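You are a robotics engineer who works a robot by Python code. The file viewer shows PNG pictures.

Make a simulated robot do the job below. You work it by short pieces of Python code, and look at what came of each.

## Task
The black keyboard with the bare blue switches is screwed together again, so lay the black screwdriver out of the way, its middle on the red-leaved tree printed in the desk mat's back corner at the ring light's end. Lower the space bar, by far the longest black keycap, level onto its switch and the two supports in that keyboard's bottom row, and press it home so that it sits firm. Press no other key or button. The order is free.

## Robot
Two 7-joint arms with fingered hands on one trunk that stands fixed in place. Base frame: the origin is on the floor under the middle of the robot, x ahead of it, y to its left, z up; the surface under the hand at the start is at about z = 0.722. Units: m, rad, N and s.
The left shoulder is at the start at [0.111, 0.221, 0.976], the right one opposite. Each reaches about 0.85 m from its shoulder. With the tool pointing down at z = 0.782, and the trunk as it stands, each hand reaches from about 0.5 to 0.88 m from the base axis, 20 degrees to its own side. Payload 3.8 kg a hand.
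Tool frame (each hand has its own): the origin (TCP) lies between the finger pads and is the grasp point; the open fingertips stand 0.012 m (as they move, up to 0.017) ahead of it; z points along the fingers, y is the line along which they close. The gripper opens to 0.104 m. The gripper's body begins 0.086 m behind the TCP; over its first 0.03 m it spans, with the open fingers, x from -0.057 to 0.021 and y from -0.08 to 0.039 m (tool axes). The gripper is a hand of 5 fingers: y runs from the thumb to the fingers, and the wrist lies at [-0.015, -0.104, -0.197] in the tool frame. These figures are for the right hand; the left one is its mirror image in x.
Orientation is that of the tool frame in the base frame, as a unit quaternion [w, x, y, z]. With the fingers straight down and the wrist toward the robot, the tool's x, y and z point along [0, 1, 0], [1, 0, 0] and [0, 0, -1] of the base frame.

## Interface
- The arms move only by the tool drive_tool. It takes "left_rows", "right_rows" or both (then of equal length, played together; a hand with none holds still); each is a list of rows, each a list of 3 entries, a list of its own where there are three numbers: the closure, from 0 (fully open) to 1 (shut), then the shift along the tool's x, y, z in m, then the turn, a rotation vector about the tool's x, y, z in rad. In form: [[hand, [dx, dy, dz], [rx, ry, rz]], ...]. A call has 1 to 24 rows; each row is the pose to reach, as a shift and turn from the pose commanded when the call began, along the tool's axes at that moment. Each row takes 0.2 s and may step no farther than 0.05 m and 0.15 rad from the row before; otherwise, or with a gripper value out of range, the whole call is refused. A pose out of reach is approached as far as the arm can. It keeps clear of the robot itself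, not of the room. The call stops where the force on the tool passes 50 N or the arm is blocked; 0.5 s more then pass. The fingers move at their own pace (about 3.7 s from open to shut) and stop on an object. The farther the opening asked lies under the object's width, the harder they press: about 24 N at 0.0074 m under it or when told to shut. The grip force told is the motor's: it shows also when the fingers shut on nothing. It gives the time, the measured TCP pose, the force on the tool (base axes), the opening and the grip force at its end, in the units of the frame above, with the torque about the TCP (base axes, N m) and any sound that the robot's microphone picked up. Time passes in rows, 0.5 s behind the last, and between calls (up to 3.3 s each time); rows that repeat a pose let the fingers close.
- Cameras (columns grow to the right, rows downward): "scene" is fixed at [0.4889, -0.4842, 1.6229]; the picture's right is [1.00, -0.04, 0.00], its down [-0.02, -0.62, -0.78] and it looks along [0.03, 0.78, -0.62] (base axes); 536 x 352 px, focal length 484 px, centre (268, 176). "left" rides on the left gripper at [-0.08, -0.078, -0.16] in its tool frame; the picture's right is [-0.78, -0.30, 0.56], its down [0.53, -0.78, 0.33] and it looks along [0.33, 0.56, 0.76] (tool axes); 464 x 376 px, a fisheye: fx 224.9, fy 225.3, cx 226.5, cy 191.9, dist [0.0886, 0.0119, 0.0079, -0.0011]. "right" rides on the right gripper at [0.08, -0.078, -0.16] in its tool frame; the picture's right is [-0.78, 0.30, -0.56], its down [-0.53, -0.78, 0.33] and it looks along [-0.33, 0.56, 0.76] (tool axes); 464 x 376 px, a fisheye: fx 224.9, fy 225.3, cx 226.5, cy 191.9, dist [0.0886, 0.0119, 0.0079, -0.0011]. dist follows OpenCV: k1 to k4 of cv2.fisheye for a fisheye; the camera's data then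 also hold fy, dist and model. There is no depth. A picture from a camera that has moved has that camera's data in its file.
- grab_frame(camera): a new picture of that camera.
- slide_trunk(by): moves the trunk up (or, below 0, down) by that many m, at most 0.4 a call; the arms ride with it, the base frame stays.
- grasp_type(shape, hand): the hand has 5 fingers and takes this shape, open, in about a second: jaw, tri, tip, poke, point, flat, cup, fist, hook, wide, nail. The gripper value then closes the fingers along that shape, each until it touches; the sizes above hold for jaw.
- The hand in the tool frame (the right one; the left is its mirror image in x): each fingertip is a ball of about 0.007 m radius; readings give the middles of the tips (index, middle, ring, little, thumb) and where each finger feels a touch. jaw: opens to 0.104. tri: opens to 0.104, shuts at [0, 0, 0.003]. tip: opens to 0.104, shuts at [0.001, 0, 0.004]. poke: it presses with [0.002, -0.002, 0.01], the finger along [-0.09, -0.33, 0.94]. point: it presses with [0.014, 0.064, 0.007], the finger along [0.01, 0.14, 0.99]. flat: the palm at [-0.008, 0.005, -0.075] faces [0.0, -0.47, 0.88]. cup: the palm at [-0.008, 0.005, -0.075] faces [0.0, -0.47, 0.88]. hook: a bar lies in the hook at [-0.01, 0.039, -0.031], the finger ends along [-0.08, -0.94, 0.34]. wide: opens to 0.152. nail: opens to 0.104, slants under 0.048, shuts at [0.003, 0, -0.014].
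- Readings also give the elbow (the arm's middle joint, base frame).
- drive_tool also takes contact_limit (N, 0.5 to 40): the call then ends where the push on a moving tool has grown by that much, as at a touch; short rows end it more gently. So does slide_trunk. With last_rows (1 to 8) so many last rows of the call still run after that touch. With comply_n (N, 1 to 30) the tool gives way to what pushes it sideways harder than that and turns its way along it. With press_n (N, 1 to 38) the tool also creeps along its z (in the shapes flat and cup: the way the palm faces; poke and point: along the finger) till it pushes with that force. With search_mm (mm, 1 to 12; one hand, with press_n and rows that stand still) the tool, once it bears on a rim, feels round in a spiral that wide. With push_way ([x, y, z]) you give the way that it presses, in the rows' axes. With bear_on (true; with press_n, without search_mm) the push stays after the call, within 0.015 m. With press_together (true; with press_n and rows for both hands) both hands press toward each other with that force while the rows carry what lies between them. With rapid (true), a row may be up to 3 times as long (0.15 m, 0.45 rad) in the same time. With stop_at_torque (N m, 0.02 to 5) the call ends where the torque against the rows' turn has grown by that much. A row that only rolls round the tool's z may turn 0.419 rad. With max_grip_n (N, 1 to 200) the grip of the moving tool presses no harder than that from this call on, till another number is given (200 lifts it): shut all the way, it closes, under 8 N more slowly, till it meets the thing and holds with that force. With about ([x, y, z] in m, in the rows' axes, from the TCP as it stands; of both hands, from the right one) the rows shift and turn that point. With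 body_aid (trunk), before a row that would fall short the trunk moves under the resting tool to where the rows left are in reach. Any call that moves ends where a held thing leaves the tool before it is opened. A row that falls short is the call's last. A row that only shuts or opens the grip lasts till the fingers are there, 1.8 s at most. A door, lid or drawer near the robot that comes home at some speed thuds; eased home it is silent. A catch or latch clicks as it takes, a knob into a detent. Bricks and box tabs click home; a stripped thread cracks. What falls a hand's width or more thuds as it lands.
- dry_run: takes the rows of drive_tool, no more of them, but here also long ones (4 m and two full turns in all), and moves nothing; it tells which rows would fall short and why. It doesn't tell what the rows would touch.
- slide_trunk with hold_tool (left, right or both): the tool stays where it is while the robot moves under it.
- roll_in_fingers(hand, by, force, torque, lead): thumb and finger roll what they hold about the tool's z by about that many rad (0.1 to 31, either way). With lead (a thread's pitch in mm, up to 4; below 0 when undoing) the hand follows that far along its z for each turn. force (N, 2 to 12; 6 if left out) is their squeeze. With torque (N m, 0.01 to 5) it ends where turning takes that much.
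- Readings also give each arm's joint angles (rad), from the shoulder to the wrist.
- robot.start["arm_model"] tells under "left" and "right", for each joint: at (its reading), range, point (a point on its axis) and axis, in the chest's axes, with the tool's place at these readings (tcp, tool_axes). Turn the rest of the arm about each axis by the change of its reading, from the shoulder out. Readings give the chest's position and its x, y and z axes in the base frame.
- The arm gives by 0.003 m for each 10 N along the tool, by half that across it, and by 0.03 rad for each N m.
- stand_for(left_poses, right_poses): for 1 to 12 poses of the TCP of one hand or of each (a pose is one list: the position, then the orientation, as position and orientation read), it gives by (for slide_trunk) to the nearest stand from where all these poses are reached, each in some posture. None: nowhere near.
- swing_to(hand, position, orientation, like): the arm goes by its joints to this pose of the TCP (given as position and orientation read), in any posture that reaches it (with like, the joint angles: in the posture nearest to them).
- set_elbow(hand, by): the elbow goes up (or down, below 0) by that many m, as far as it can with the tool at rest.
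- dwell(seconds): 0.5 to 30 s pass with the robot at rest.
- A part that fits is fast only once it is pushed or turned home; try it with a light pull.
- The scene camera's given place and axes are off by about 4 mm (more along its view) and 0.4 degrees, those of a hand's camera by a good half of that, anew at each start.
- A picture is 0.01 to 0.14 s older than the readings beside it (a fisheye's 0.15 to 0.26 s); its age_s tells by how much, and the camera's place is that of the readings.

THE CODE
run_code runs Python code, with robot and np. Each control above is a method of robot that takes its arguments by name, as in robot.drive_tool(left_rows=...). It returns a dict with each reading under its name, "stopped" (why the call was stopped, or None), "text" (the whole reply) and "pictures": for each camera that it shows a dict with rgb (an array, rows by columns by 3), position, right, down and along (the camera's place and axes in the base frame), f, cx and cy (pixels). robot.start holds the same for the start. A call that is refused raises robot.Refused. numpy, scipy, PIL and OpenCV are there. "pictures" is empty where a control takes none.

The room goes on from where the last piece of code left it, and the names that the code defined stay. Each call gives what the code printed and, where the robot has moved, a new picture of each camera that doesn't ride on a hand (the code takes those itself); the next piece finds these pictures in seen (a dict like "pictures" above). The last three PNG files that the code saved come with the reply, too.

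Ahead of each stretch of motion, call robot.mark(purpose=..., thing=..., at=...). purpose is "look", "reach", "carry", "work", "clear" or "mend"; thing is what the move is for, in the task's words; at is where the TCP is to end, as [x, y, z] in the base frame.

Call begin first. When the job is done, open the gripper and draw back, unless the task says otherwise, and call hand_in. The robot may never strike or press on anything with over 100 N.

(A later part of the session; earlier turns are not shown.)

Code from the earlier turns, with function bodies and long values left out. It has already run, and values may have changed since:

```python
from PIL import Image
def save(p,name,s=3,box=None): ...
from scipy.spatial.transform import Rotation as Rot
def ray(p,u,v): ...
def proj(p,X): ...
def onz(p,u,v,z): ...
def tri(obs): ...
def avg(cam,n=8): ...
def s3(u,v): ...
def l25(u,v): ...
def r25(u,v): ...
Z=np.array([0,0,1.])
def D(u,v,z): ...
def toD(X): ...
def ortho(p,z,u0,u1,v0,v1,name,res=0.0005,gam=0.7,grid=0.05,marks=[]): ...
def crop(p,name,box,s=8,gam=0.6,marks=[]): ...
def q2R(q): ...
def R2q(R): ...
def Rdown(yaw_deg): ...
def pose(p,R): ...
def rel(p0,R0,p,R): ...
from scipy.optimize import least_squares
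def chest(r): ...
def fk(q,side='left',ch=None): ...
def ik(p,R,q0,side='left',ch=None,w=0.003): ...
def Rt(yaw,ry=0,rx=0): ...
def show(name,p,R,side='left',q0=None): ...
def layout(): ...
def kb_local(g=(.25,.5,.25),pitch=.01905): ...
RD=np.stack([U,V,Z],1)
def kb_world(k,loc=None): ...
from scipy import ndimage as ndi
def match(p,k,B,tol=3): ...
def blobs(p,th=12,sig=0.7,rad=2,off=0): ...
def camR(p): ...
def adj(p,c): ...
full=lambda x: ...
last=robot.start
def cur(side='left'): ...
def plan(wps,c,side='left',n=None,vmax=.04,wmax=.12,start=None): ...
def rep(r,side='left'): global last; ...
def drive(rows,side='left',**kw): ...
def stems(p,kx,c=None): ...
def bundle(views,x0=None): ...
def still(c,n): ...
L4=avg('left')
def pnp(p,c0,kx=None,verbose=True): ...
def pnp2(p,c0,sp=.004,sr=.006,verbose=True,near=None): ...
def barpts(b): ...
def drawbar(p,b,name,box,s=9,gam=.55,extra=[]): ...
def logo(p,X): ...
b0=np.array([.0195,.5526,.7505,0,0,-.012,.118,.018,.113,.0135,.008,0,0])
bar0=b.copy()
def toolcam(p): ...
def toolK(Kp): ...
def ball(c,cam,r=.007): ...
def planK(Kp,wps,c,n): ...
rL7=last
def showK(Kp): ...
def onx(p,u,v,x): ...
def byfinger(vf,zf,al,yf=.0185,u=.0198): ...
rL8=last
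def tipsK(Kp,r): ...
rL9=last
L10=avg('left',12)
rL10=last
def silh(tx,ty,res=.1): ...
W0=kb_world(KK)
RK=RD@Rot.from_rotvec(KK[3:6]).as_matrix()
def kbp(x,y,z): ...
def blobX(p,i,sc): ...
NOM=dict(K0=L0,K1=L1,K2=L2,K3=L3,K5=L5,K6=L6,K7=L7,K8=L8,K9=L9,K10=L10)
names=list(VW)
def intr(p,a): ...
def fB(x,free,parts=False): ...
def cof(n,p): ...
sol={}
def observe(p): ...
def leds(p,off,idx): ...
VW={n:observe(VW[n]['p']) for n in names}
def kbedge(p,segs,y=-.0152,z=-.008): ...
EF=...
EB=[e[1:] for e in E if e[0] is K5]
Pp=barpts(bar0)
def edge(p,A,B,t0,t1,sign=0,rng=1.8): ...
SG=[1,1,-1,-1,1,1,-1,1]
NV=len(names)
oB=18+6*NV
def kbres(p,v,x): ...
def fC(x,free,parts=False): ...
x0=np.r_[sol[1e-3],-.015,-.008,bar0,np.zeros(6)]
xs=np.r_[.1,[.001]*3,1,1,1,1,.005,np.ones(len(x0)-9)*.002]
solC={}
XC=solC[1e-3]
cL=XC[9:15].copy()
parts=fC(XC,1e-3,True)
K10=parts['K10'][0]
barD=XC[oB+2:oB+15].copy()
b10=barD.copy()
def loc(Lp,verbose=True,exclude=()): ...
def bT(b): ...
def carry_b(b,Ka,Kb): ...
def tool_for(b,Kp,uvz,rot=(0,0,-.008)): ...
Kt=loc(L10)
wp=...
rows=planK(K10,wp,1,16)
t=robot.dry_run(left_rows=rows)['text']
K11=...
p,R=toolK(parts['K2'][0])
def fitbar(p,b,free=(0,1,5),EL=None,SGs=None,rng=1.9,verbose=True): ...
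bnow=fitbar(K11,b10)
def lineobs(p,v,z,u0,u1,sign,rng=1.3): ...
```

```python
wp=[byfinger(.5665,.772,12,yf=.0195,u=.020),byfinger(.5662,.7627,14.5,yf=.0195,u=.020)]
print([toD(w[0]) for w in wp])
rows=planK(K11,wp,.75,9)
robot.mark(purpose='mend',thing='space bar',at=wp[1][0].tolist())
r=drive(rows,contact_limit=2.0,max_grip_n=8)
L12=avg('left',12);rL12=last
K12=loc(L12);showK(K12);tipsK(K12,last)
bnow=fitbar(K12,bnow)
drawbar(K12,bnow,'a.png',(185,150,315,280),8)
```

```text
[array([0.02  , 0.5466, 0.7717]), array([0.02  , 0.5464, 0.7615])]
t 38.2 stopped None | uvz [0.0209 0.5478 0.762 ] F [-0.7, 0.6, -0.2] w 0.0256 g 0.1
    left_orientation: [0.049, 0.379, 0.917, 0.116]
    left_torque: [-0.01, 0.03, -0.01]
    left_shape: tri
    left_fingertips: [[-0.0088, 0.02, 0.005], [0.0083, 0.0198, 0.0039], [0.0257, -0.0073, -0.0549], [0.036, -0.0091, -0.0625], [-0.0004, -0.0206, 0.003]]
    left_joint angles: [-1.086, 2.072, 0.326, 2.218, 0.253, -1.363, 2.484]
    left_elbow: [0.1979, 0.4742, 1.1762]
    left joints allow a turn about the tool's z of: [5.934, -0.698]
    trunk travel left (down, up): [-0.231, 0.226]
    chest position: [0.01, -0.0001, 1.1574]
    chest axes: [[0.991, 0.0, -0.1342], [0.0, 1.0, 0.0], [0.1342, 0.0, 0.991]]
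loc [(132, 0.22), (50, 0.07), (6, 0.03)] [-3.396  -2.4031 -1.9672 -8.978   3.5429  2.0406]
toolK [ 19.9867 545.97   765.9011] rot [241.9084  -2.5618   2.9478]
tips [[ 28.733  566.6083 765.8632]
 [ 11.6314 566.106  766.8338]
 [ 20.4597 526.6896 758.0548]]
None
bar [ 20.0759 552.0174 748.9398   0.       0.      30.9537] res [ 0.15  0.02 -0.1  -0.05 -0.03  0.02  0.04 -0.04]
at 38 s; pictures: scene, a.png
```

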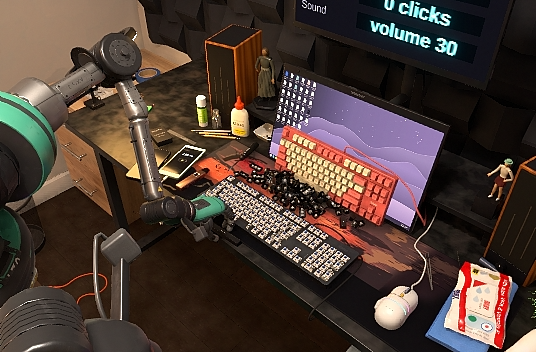

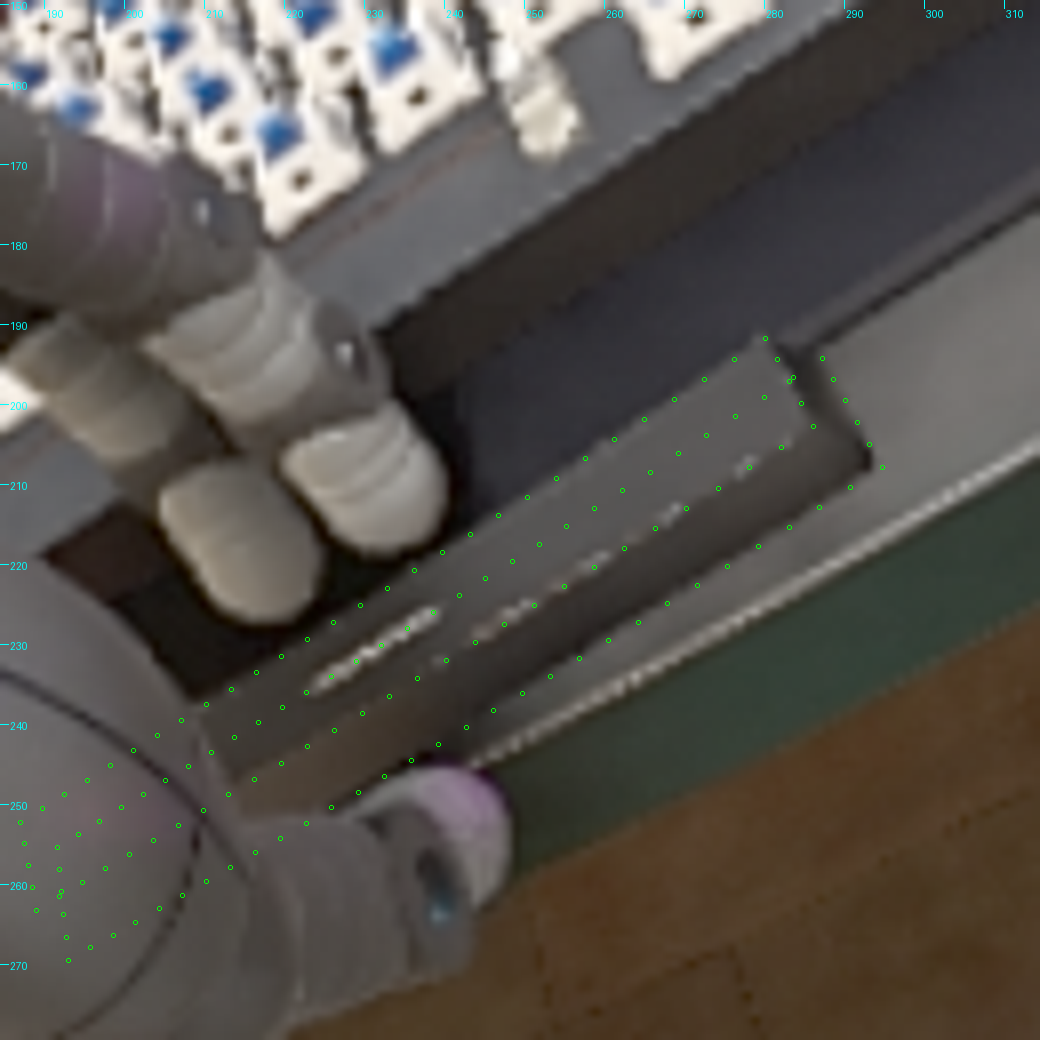

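```python
p0,R0_=toolK(K12)
seq=[(.75,byfinger(.5663,.7642,13.9,yf=.0197,u=.020)),(.75,byfinger(.5658,.7624,13.9,yf=.0197,u=.020)),(.79,byfinger(.5638,.7622,12,yf=.0176,u=.020)),(.825,byfinger(.5622,.7622,10,yf=.0158,u=.020))]
print([toD(w[1][0]) for w in seq])
rows=[[c]+rel(p0,R0_,*w) for c,w in seq]
robot.mark(purpose='mend',thing='space bar',at=seq[-1][1][0].tolist())
r=drive(rows,contact_limit=2.5)
def look(name='a.png',fit=True,free=(0,1,5)):
    global bnow
    Lp=avg('left',12); Kp=loc(Lp); showK(Kp); tipsK(Kp,last)
    if fit: bnow=fitbar(Kp,bnow,free=free,rng=3.5)
    drawbar(Kp,bnow,name,(185,150,315,280),8); return Lp,Kp
L13,K13=look();rL13=last
```

```text
[array([0.02  , 0.5463, 0.7632]), array([0.02  , 0.5458, 0.7614]), array([0.02  , 0.5458, 0.7623]), array([0.02  , 0.546 , 0.7632])]
t 39.4 stopped stopped in row 3 (left hand): the force on the tool changed by as much as was asked; the commanded pose now lies on the row's line, as far along as the tool got | uvz [0.0203 0.5461 0.7597] F [-0.8, -0.5, 0.7] w 0.0236 g 5.8
    left_orientation: [0.05, 0.379, 0.917, 0.116]
    left_torque: [-0.01, 0.02, -0.02]
    left_shape: tri
    left_fingertips: [[-0.0079, 0.0148, 0.0021], [0.0081, 0.0153, 0.002], [0.025, -0.0074, -0.0588], [0.0358, -0.008, -0.0657], [-0.0004, -0.0131, 0.0007]]
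    left_touch: [[-0.008, 0.0089, 0.0035], [0.0089, 0.0095, 0.0021], -, -, [-0.0008, -0.0092, 0.0065]]
    left_joint angles: [-1.101, 2.08, 0.335, 2.211, 0.251, -1.363, 2.492]
    left_elbow: [0.2018, 0.4719, 1.1768]
    left joints allow a turn about the tool's z of: [5.934, -0.698]
    trunk travel left (down, up): [-0.231, 0.226]
    chest position: [0.0096, -0.0006, 1.1574]
    chest axes: [[0.991, 0.0, -0.1339], [0.0, 1.0, 0.0004], [0.1339, -0.0004, 0.991]]
    stopped in row 3 (left hand): the force on the tool changed by as much as was asked; the commanded pose now lies on the row's line, as far along as the tool got
loc [(122, 0.23), (38, 0.05), (6, 0.07)] [ 0.3013  1.4647 -0.1158  1.1465 -1.3417 -0.5925]
toolK [ 20.5891 545.7398 760.9097] rot [253.909   -2.8443   2.1664]
tips [[ 28.4573 560.6068 762.619 ]
 [ 12.4559 561.0371 762.7919]
 [ 21.0237 533.2364 756.9428]]
[[-0.008, 0.0089, 0.0035], [0.0089, 0.0095, 0.0021], None, None, [-0.0008, -0.0092, 0.0065]]
bar [ 19.8359 548.2806 748.9398   0.       0.     -13.8981] res [-0.2  -0.39  0.02 -0.    0.29  0.38  0.14 -0.15]
at 40 s; pictures: scene, a.png
```

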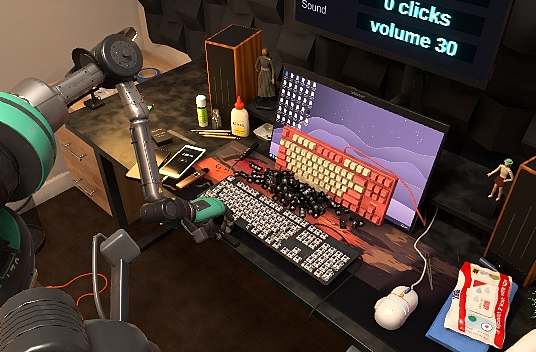

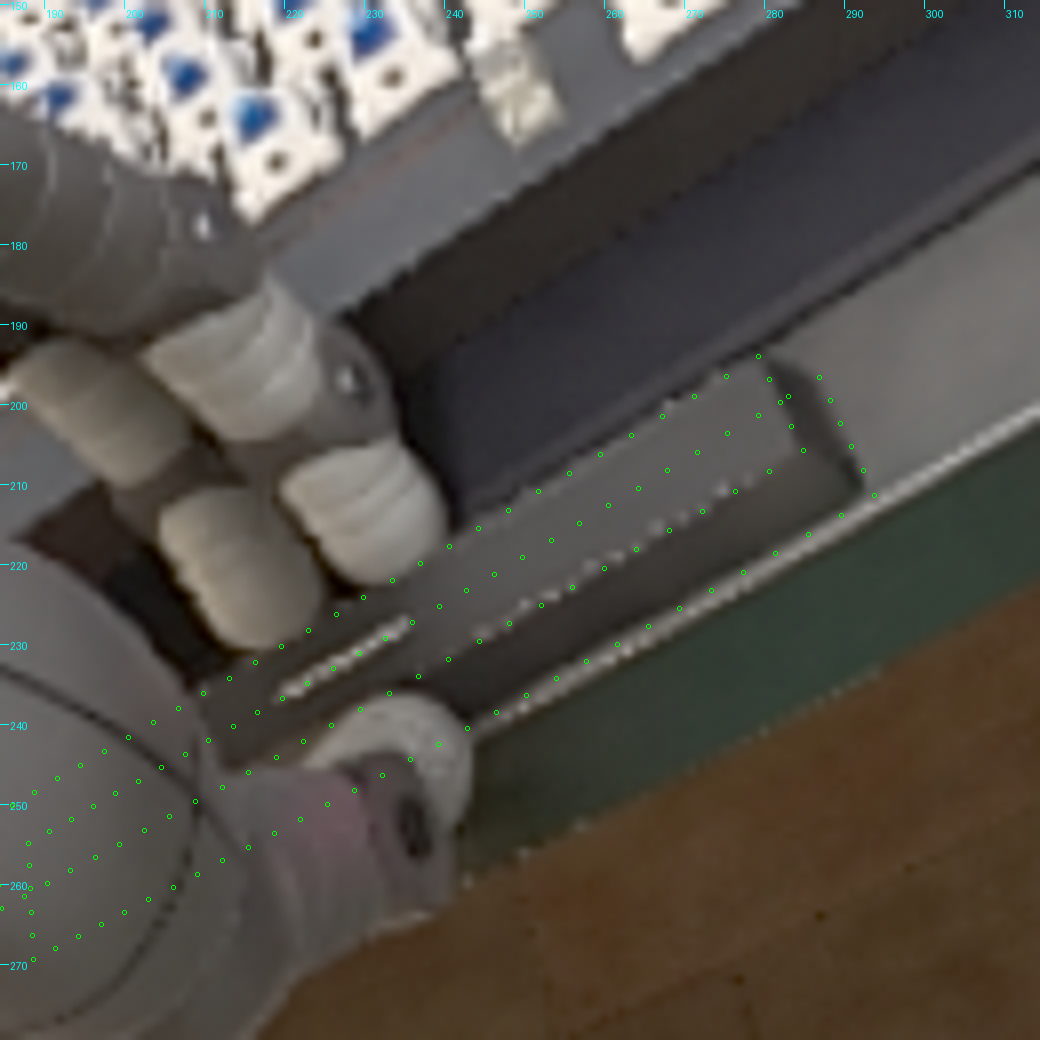

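```python
Ra=Rt(45,0,-14.5);Rn=Rt(45,0,-10.5); fm=np.array([0,.015,.002])
d_,w_=rel(np.zeros(3),Ra,Ra@fm+D(0,0,-.0003)-Rn@fm,Rn); d_=np.array(d_);w_=np.array(w_)
rows=[[c,(d_*t).tolist(),(w_*t).tolist()] for c,t in [(.79,.5),(.79,1),(1,1),(1,1),(1,1)]]
robot.mark(purpose='mend',thing='space bar',at=(cur()[0]+cur()[1]@d_).tolist())
r=drive(rows,max_grip_n=7)
L14,K14=look();rL14=last
p,R=toolK(K14); print('touchK',[toD(p+R@np.array(t))*1000 for t in last['left_touch'] if t is not None])
fitbar(K14,bnow,free=(0,1,3,5))
crop(K14,'b.png',(185,150,315,280),8,gam=.55)
```

```text
t 42.1 stopped None | uvz [0.0216 0.5462 0.7621] F [0.5, -0.1, 3.0] w 0.0093 g 7.0
    left_orientation: [0.039, 0.381, 0.92, 0.085]
    left_mean force: [0.39, 0.05, 3.04]
    left_torque: [-0.02, -0.02, 0.0]
    left_shape: tri
    left_fingertips: [[-0.008, 0.0133, 0.0039], [0.0091, 0.0126, 0.0037], [0.0246, -0.0065, -0.0634], [0.0361, -0.0074, -0.0682], [-0.0001, -0.0121, 0.0026]]
    left_touch: [[-0.0082, 0.009, 0.0052], [0.0084, 0.0082, 0.004], -, -, [0.0002, -0.0068, 0.007]]
    left_joint angles: [-1.037, 2.035, 0.318, 2.215, 0.305, -1.288, 2.423]
    left_elbow: [0.1868, 0.4783, 1.1812]
    left joints allow a turn about the tool's z of: [6.283, -0.873]
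    trunk travel left (down, up): [-0.231, 0.226]
    chest position: [0.0098, -0.0004, 1.1574]
    chest axes: [[0.991, 0.0, -0.1341], [0.0, 1.0, 0.0002], [0.1341, -0.0002, 0.991]]
loc [(142, 0.24), (60, 0.08), (6, 0.03)] [ 0.1412 -0.6888 -0.8058 -0.5538 -2.5627  1.0859]
toolK [ 20.8871 546.0227 763.4467] rot [189.5457  -4.3515   3.6127]
tips [[ 28.8493 559.8447 762.1597]
 [ 11.7516 559.0651 762.1444]
 [ 21.0459 534.6297 758.614 ]]
[[-0.0082, 0.009, 0.0052], [0.0084, 0.0082, 0.004], None, None, [0.0002, -0.0068, 0.007]]
bar [ 20.1989 548.2084 748.9398   0.       0.      -7.6829] res [-0.33 -0.48  0.02  0.04  0.25  0.27  0.04 -0.04]
touchK [array([ 29.0717, 555.8673, 760.0737]), array([ 12.4704, 554.8027, 761.024 ]), array([ 20.7422, 540.6628, 755.29  ])]
bar [ 20.2079 548.1276 748.9398  -6.5889   0.      -7.5997] res [-0.31 -0.42  0.02  0.03  0.28  0.3   0.04 -0.04]
at 42 s; pictures: scene, a.png, b.png
```

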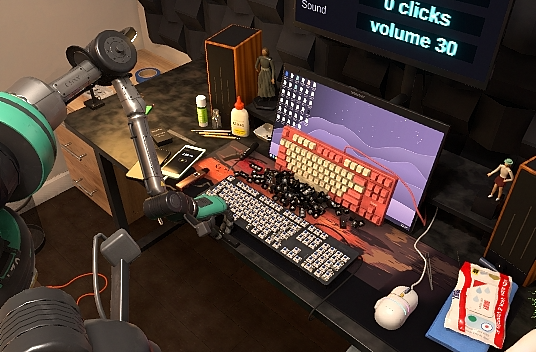

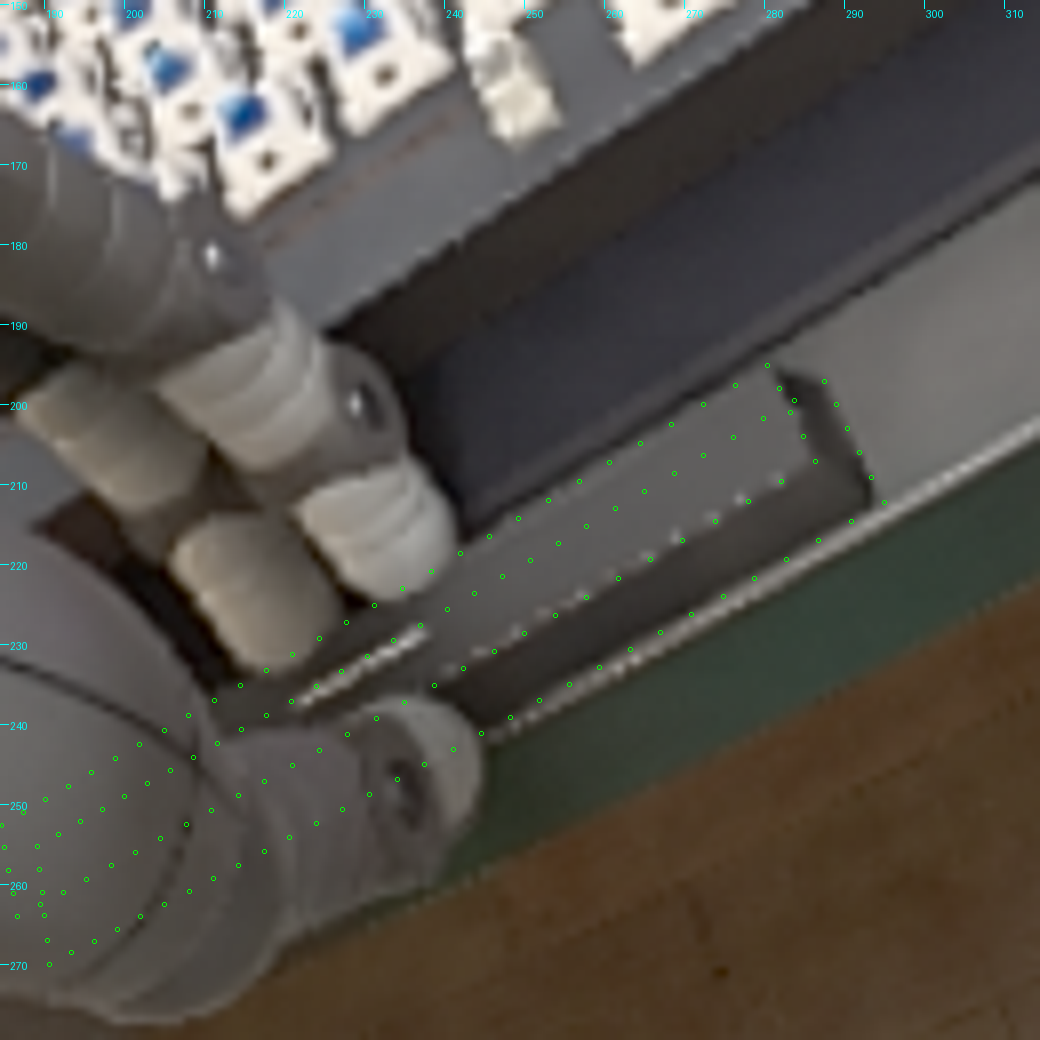

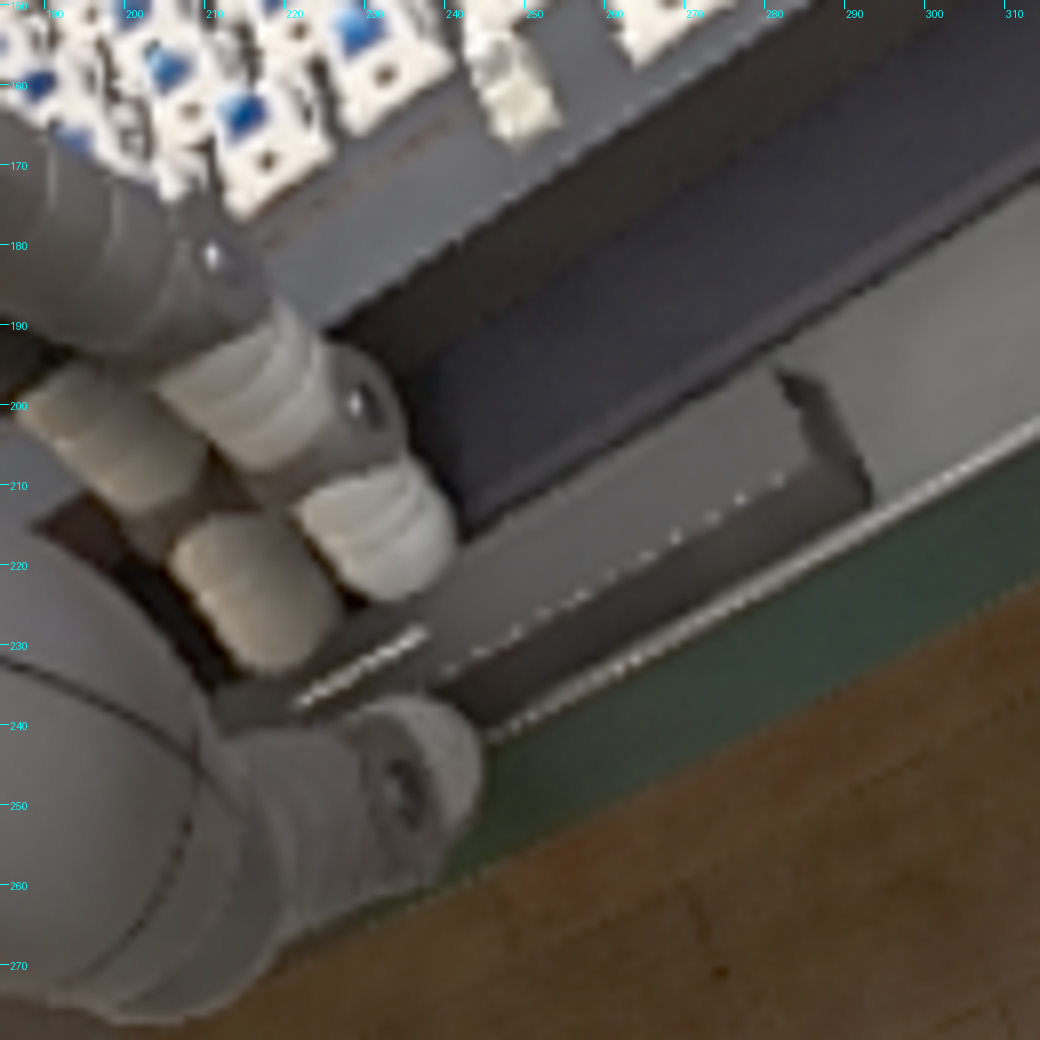

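```python
b14=fitbar(K14,bnow,EL=EF[2:],SGs=SG[2:]); 
p0,R0_=toolK(K14)
rows=[[1]+rel(p0,R0_,p0+D(0,dv,dz),R0_) for dv,dz in [(0,.001),(0,.0022),(.0007,.0036),(.0018,.0052),(.003,.0068),(.004,.008)]]
robot.mark(purpose='carry',thing='space bar',at=D(.0165,.599,.793).tolist())
r=drive(rows)
L15=avg('left',12);rL15=last;K15=loc(L15);showK(K15);tipsK(K15,last)
b15=carry_b(b14,K14,K15);print(b15[:6]*1000)
fitbar(K15,b15,free=(0,1,3,5),rng=3)
drawbar(K15,b15,'a.png',(185,150,315,280),8)
crop(K15,'b.png',(185,150,315,280),8,gam=.55)
```

```text
bar [ 20.2067 548.2849 748.9398   0.       0.      -5.7185] res [-0.09 -0.12  0.14  0.1   0.05 -0.05]
t 43.6 stopped None | uvz [0.0214 0.5508 0.769 ] F [0.4, 0.0, 0.3] w 0.0091 g 6.6
    left_orientation: [0.039, 0.381, 0.92, 0.085]
    left_torque: [0.03, 0.01, 0.02]
    left_shape: tri
    left_fingertips: [[-0.008, 0.0133, 0.0039], [0.0091, 0.0126, 0.0037], [0.0254, -0.0051, -0.0652], [0.036, -0.007, -0.0698], [-0.0001, -0.0121, 0.0026]]
    left_touch: [[-0.0077, 0.008, 0.0032], [0.0086, 0.0086, 0.0039], -, -, [-0.0002, -0.0068, 0.005]]
    left_joint angles: [-1.0, 2.016, 0.305, 2.22, 0.314, -1.279, 2.393]
    left_elbow: [0.1815, 0.4797, 1.1837]
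    left joints allow a turn about the tool's z of: [6.283, -0.873]
    trunk travel left (down, up): [-0.231, 0.226]
    chest position: [0.01, -0.0002, 1.1574]
    chest axes: [[0.9909, 0.0, -0.1343], [0.0, 1.0, 0.0], [0.1343, 0.0, 0.9909]]
loc [(140, 0.24), (74, 0.07), (6, 0.05)] [ 1.1327  1.8507 -0.6678  1.2642 -1.3767  0.2552]
toolK [ 20.3637 549.9587 767.8387] rot [188.2265  -5.4748   2.1701]
tips [[ 28.3485 563.7667 766.5413]
 [ 11.2496 563.0135 766.5103]
 [ 20.5096 538.5591 763.0212]]
[[-0.0077, 0.008, 0.0032], [0.0086, 0.0086, 0.0039], None, None, [-0.0002, -0.0068, 0.005]]
[ 19.701  552.2029 753.3282  -1.3112  -0.9862  -7.2617]
bar [ 19.8103 551.9333 753.3282  29.1099  -0.9862  -6.7948] res [ 0.12  0.01 -0.02  0.01 -0.12 -0.02 -0.07  0.08]
at 44 s; pictures: scene, a.png, b.png
```

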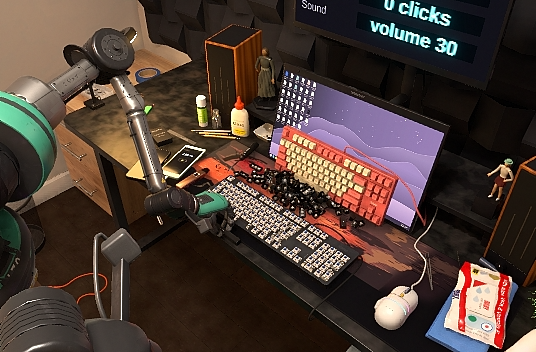

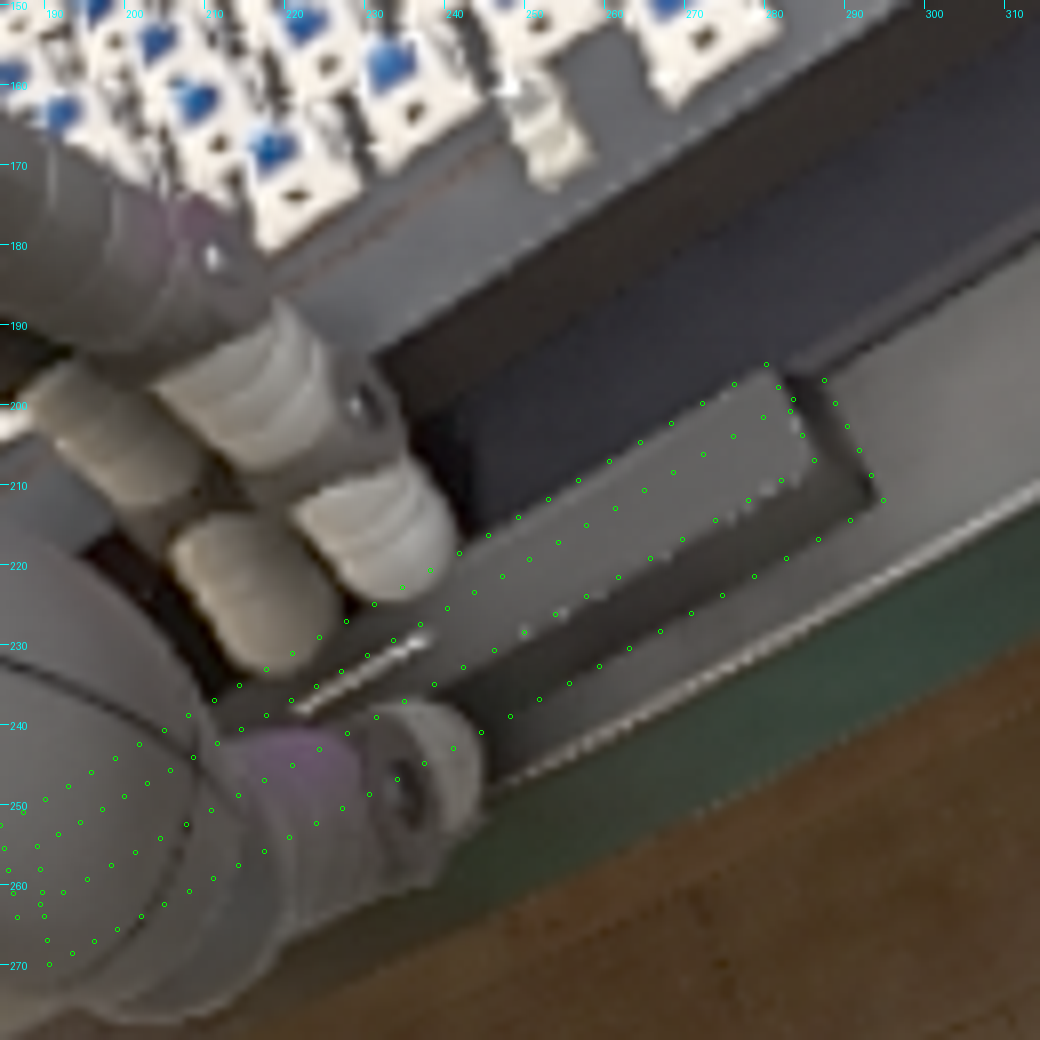

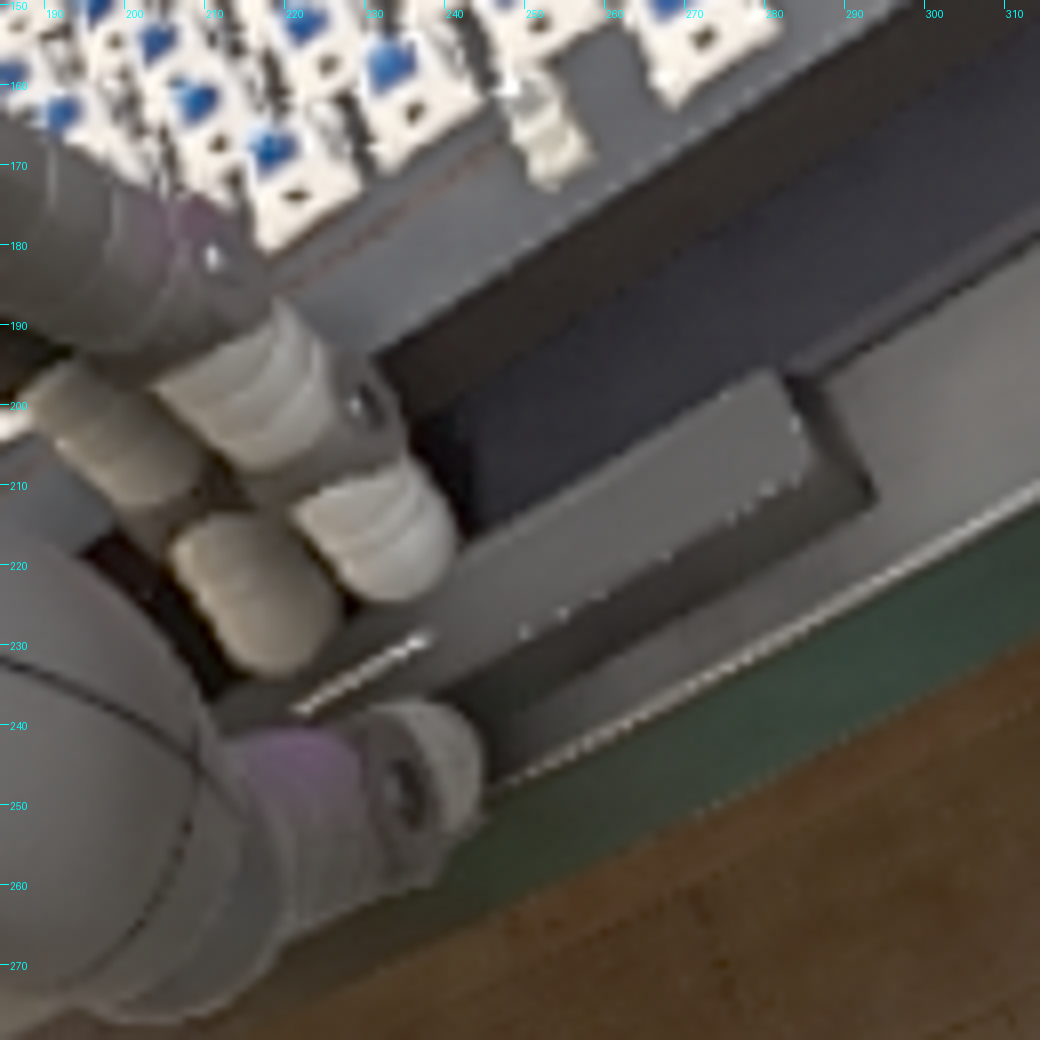

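```python
b15=fitbar(K15,b15,free=(0,2,3,5)); b15[3]=.02; b15=fitbar(K15,b15,free=(0,2,5))
wp=[tool_for(b15,K15,(.0196,.555,.772)),tool_for(b15,K15,(.019,.567,.790)),tool_for(b15,K15,(.0175,.587,.793)),tool_for(b15,K15,(.0162,.599,.791)),tool_for(b15,K15,(.0162,.6006,.787))]
rows=planK(K15,wp,1,13)
t=robot.dry_run(left_rows=rows)['text'];print(t)
if t.startswith('every'):
    r=drive(rows)
    L16=avg('left',12);rL16=last
    K16=loc(L16);showK(K16);tipsK(K16,last); b16=carry_b(b15,K15,K16); print(b16[:6]*1000)
    drawbar(K16,b16,'a.png',(185,150,315,280),8)
    crop(K16,'b.png',(185,150,315,280),8,gam=.7)
```

```text
bar [ 19.7411 552.2029 752.8462  30.1675  -0.9862  -4.871 ] res [ 0.1  -0.02 -0.01 -0.01 -0.07  0.02 -0.06  0.06]
bar [ 19.7167 552.2029 752.7423  20.      -0.9862  -4.9851] res [ 0.13 -0.   -0.05 -0.05 -0.05  0.05 -0.06  0.06]
every row is in reach
left fingertips at the last pose, as now bent (base frame): [[0.452, 0.415, 0.8], [0.44, 0.427, 0.8], [0.408, 0.418, 0.865], [0.398, 0.426, 0.87], [0.429, 0.403, 0.797]]
t 46.7 stopped None | uvz [0.0175 0.5998 0.8009] F [-0.6, -0.1, -1.1] w 0.0102 g 7.2
    left_orientation: [0.033, 0.381, 0.921, 0.076]
    left_torque: [-0.02, 0.01, 0.01]
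    left_shape: tri
    left_fingertips: [[-0.008, 0.0133, 0.0039], [0.0086, 0.0131, 0.0038], [0.0247, -0.0041, -0.0659], [0.0375, -0.0069, -0.0714], [-0.0001, -0.0121, 0.0026]]
    left_touch: [[-0.0083, 0.0083, 0.0043], [0.008, 0.008, 0.0038], -, -, [-0.0004, -0.0076, 0.0047]]
    left_joint angles: [-0.761, 1.906, 0.223, 2.155, 0.429, -1.159, 2.154]
    left_elbow: [0.1483, 0.4962, 1.1945]
    left joints allow a turn about the tool's z of: [6.283, -1.222]
    trunk travel left (down, up): [-0.231, 0.226]
    chest position: [0.01, -0.0002, 1.1574]
    chest axes: [[0.991, 0.0, -0.1342], [0.0, 1.0, 0.0], [0.1342, 0.0, 0.991]]
loc [(132, 0.13), (116, 0.1), (4, 0.06)] [-2.0364 -1.569  -1.6469 -3.1186  0.9974  1.0982]
toolK [ 17.7073 599.5995 804.0372] rot [162.4369  -0.7421   2.9183]
tips [[ 25.6698 613.3778 802.3472]
 [  9.0704 613.117  802.3974]
 [ 17.8445 588.0796 799.5146]]
[[-0.0083, 0.0083, 0.0043], [0.008, 0.008, 0.0038], None, None, [-0.0004, -0.0076, 0.0047]]
[ 16.9883 601.4527 788.8911  -5.8079   3.573   -3.9018]
at 47 s; pictures: scene, a.png, b.png
```

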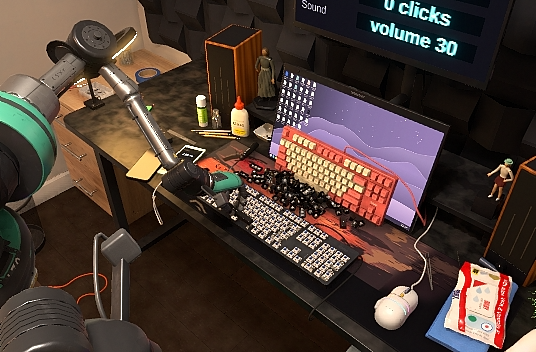

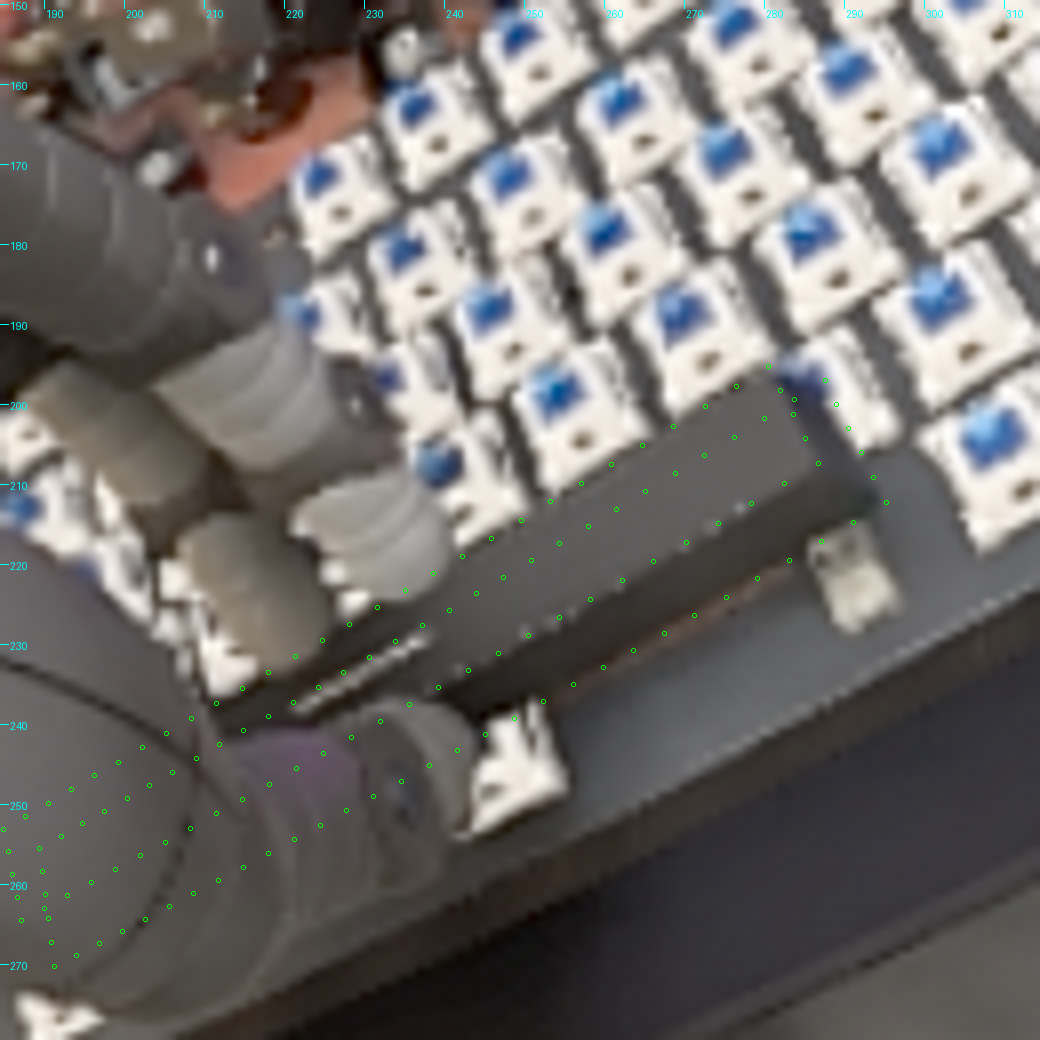

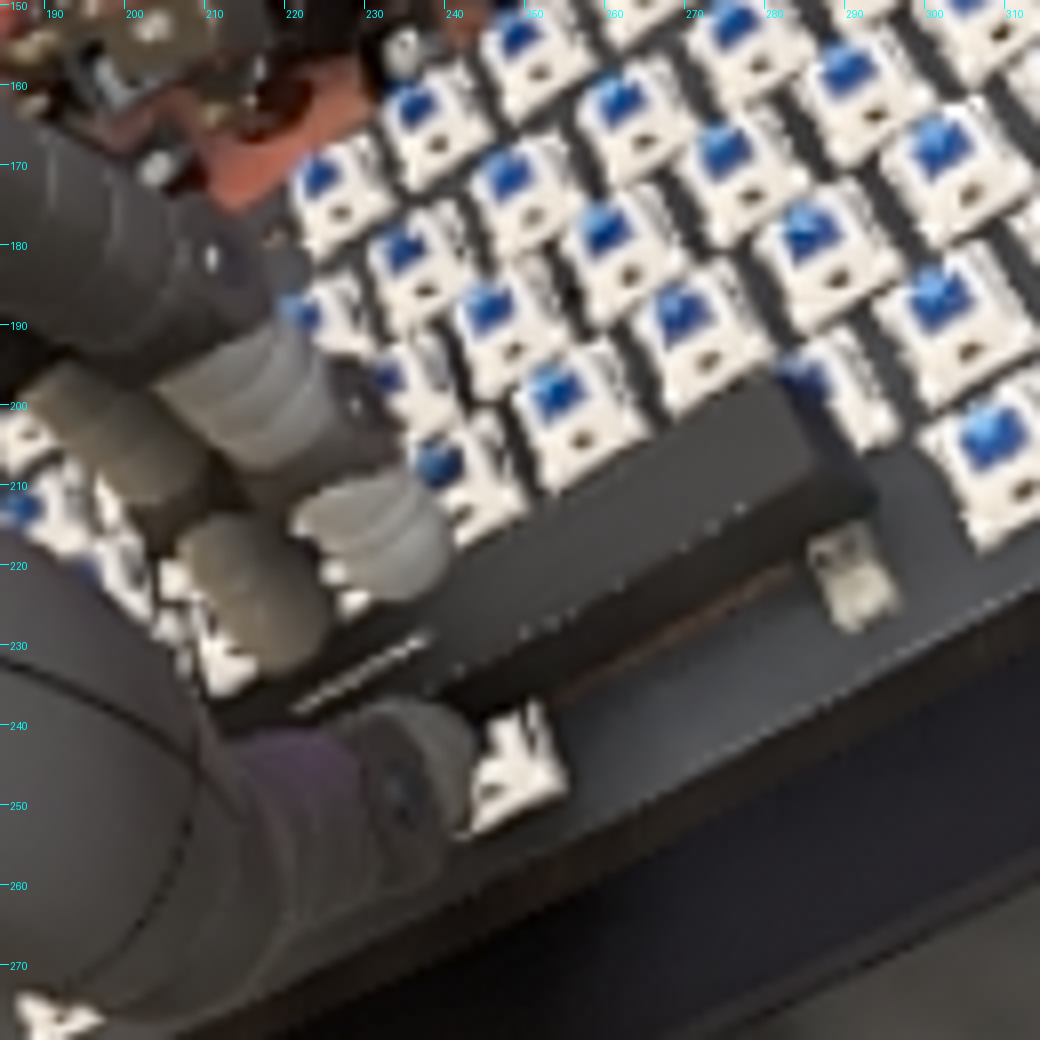

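```python
K3=parts['K3'][0];K5=parts['K5'][0];K2=parts['K2'][0];K1=parts['K1'][0]
K4,_=pnp2(L4,cL)
for n in ('K0','K5'):
    v=VW[n];p=parts[n][0]; j=list(v['i']).index(3); print(n,'space sw resid',v['b'][j]-proj(p,blobX(p,np.array([3]),XC[0]))[0])
print('space led',toD(onz(K16,245.7,248.2,.777-.0034)-W0[3])*1000)
# stem top height: cross top centre seen obliquely
for p,i,uv in [(K3,0,(444.3,34.7)),(K3,1,(424.3,19)),(K3,2,(406.5,6.2))]:
    hs=np.arange(0,.007,.0001); e=[np.linalg.norm(proj(p,W0[i]+h*Z)-uv) for h in hs]; print('stem h',hs[np.argmin(e)],min(e))
ims=[ortho(p,0.7615,-.14,-.05,0.725,0.82,None,0.0002,grid=0,gam=.5) for p in (K3,K4,K5)]
Image.fromarray(np.concatenate(ims,1)).save('a.png')
ms=[toD(kbp(x_,0,0)) for x_ in (-.05,0,.05)]
ortho(K5,0.7807,-.06,0.1,0.58,0.63,'b.png',0.00012,grid=.01,gam=1.6,marks=ms)
ortho(parts['K7'][0],0.7807,-.06,0.1,0.58,0.63,'c.png',0.00012,grid=.01,gam=1.6,marks=ms)
print(fitbar(K16,b16,EL=[EF[2],EF[3],EF[6]],SGs=[-1,-1,-1],free=(0,2),rng=1)[:6]*1000)
```

```text
pnp n 14 rms 0.22 d [-0.9061 -2.2569  1.9055  2.1871  1.5194 -0.2499]
K0 space sw resid [0.0431 0.0578]
K5 space sw resid [-0.0017 -0.1419]
space led [-0.1916 -5.4642 -3.4   ]
stem h 0.0046 0.31959447274470987
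stem h 0.0043 0.10897816162333354
stem h 0.0038 0.09435034156119027
bar [ 16.8908 601.4527 788.4413  -5.8079   3.573   -3.9018] res [-0.05  0.05 -0.  ]
[ 16.8908 601.4527 788.4413  -5.8079   3.573   -3.9018]
at 47 s; pictures: a.png, b.png, c.png
```

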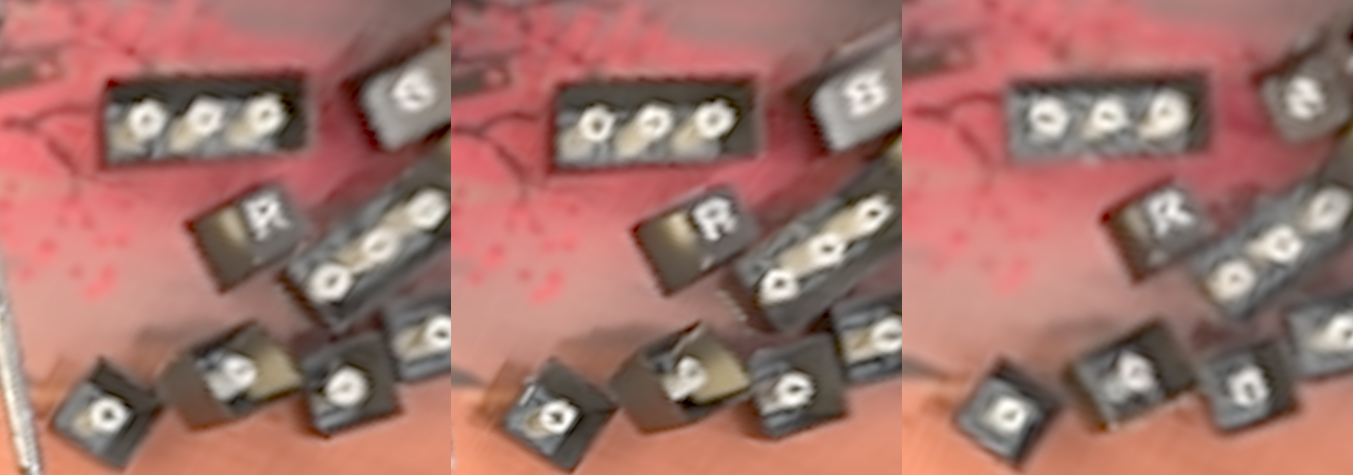

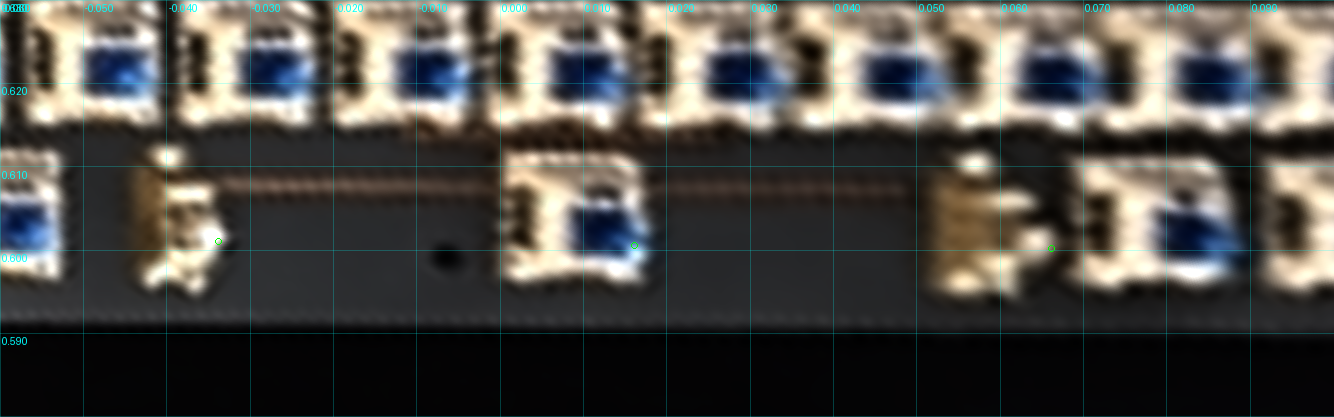

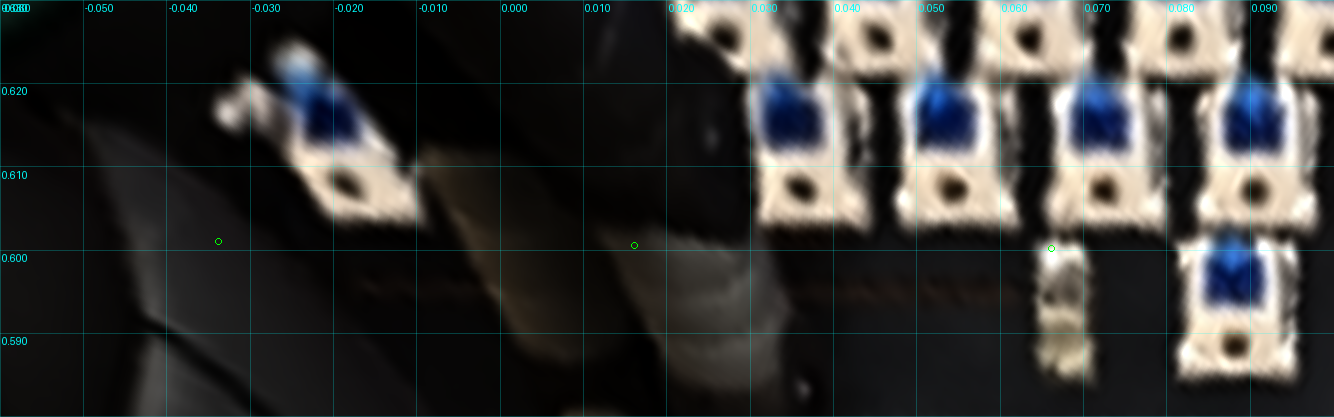

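```python
wp=[tool_for(b16,K16,(.0162,.6007,.7865)),tool_for(b16,K16,(.0162,.6007,.783))]
rows=planK(K16,wp,1,4)
robot.mark(purpose='carry',thing='space bar',at=D(.0169,.599,.793).tolist())
r=drive(rows,contact_limit=2)
def lookheld():
    Lp=avg('left',12); Kp=loc(Lp);showK(Kp);tipsK(Kp,last); b=carry_b(b15,K15,Kp); print('rigid',b[:6]*1000)
    fitbar(Kp,b,EL=[EF[2],EF[3],EF[6]],SGs=[-1,-1,-1],free=(0,2),rng=2)
    drawbar(Kp,b,'a.png',(185,150,315,280),8); crop(Kp,'b.png',(185,150,315,280),8,gam=.7)
    return Lp,Kp,b
L17,K17,b17=lookheld();rL17=last
```

```text
t 47.7 stopped None | uvz [0.018  0.5998 0.7961] F [-0.1, 0.0, 0.0] w 0.0102 g 6.8
    left_orientation: [0.037, 0.384, 0.919, 0.077]
    left_torque: [0.01, -0.01, -0.01]
    left_shape: tri
    left_fingertips: [[-0.008, 0.0133, 0.0039], [0.0086, 0.0131, 0.0038], [0.0247, -0.0041, -0.0659], [0.0375, -0.0069, -0.0714], [-0.0001, -0.0121, 0.0026]]
    left_touch: [[-0.0084, 0.0076, 0.0036], [0.0076, 0.0087, 0.0042], -, -, [-0.0001, -0.0063, 0.0049]]
    left_joint angles: [-0.778, 1.901, 0.22, 2.15, 0.396, -1.148, 2.169]
    left_elbow: [0.1438, 0.4936, 1.1914]
    left joints allow a turn about the tool's z of: [6.283, -1.222]
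    trunk travel left (down, up): [-0.231, 0.226]
    chest position: [0.01, -0.0001, 1.1574]
    chest axes: [[0.991, 0.0, -0.1342], [0.0, 1.0, 0.0], [0.1342, 0.0, 0.991]]
loc [(136, 0.13), (118, 0.1), (4, 0.07)] [-0.5995 -0.4782 -3.4957 -4.0831  0.3081  2.4734]
toolK [ 16.7667 598.5392 800.2847] rot [168.1251  -7.9552  -6.7135]
tips [[ 24.8793 612.2451 798.7245]
 [  8.2782 612.1532 798.6675]
 [ 16.816  587.0444 795.6971]]
[[-0.0084, 0.0076, 0.0036], [0.0076, 0.0087, 0.0042], None, None, [-0.0001, -0.0063, 0.0049]]
rigid [ 16.1637 600.4856 785.1452  -0.0736  -2.7785 -14.0807]
bar [ 15.9761 600.4856 783.9999  -0.0736  -2.7785 -14.0807] res [ 0.17 -0.16  0.  ]
at 48 s; pictures: scene, a.png, b.png
```

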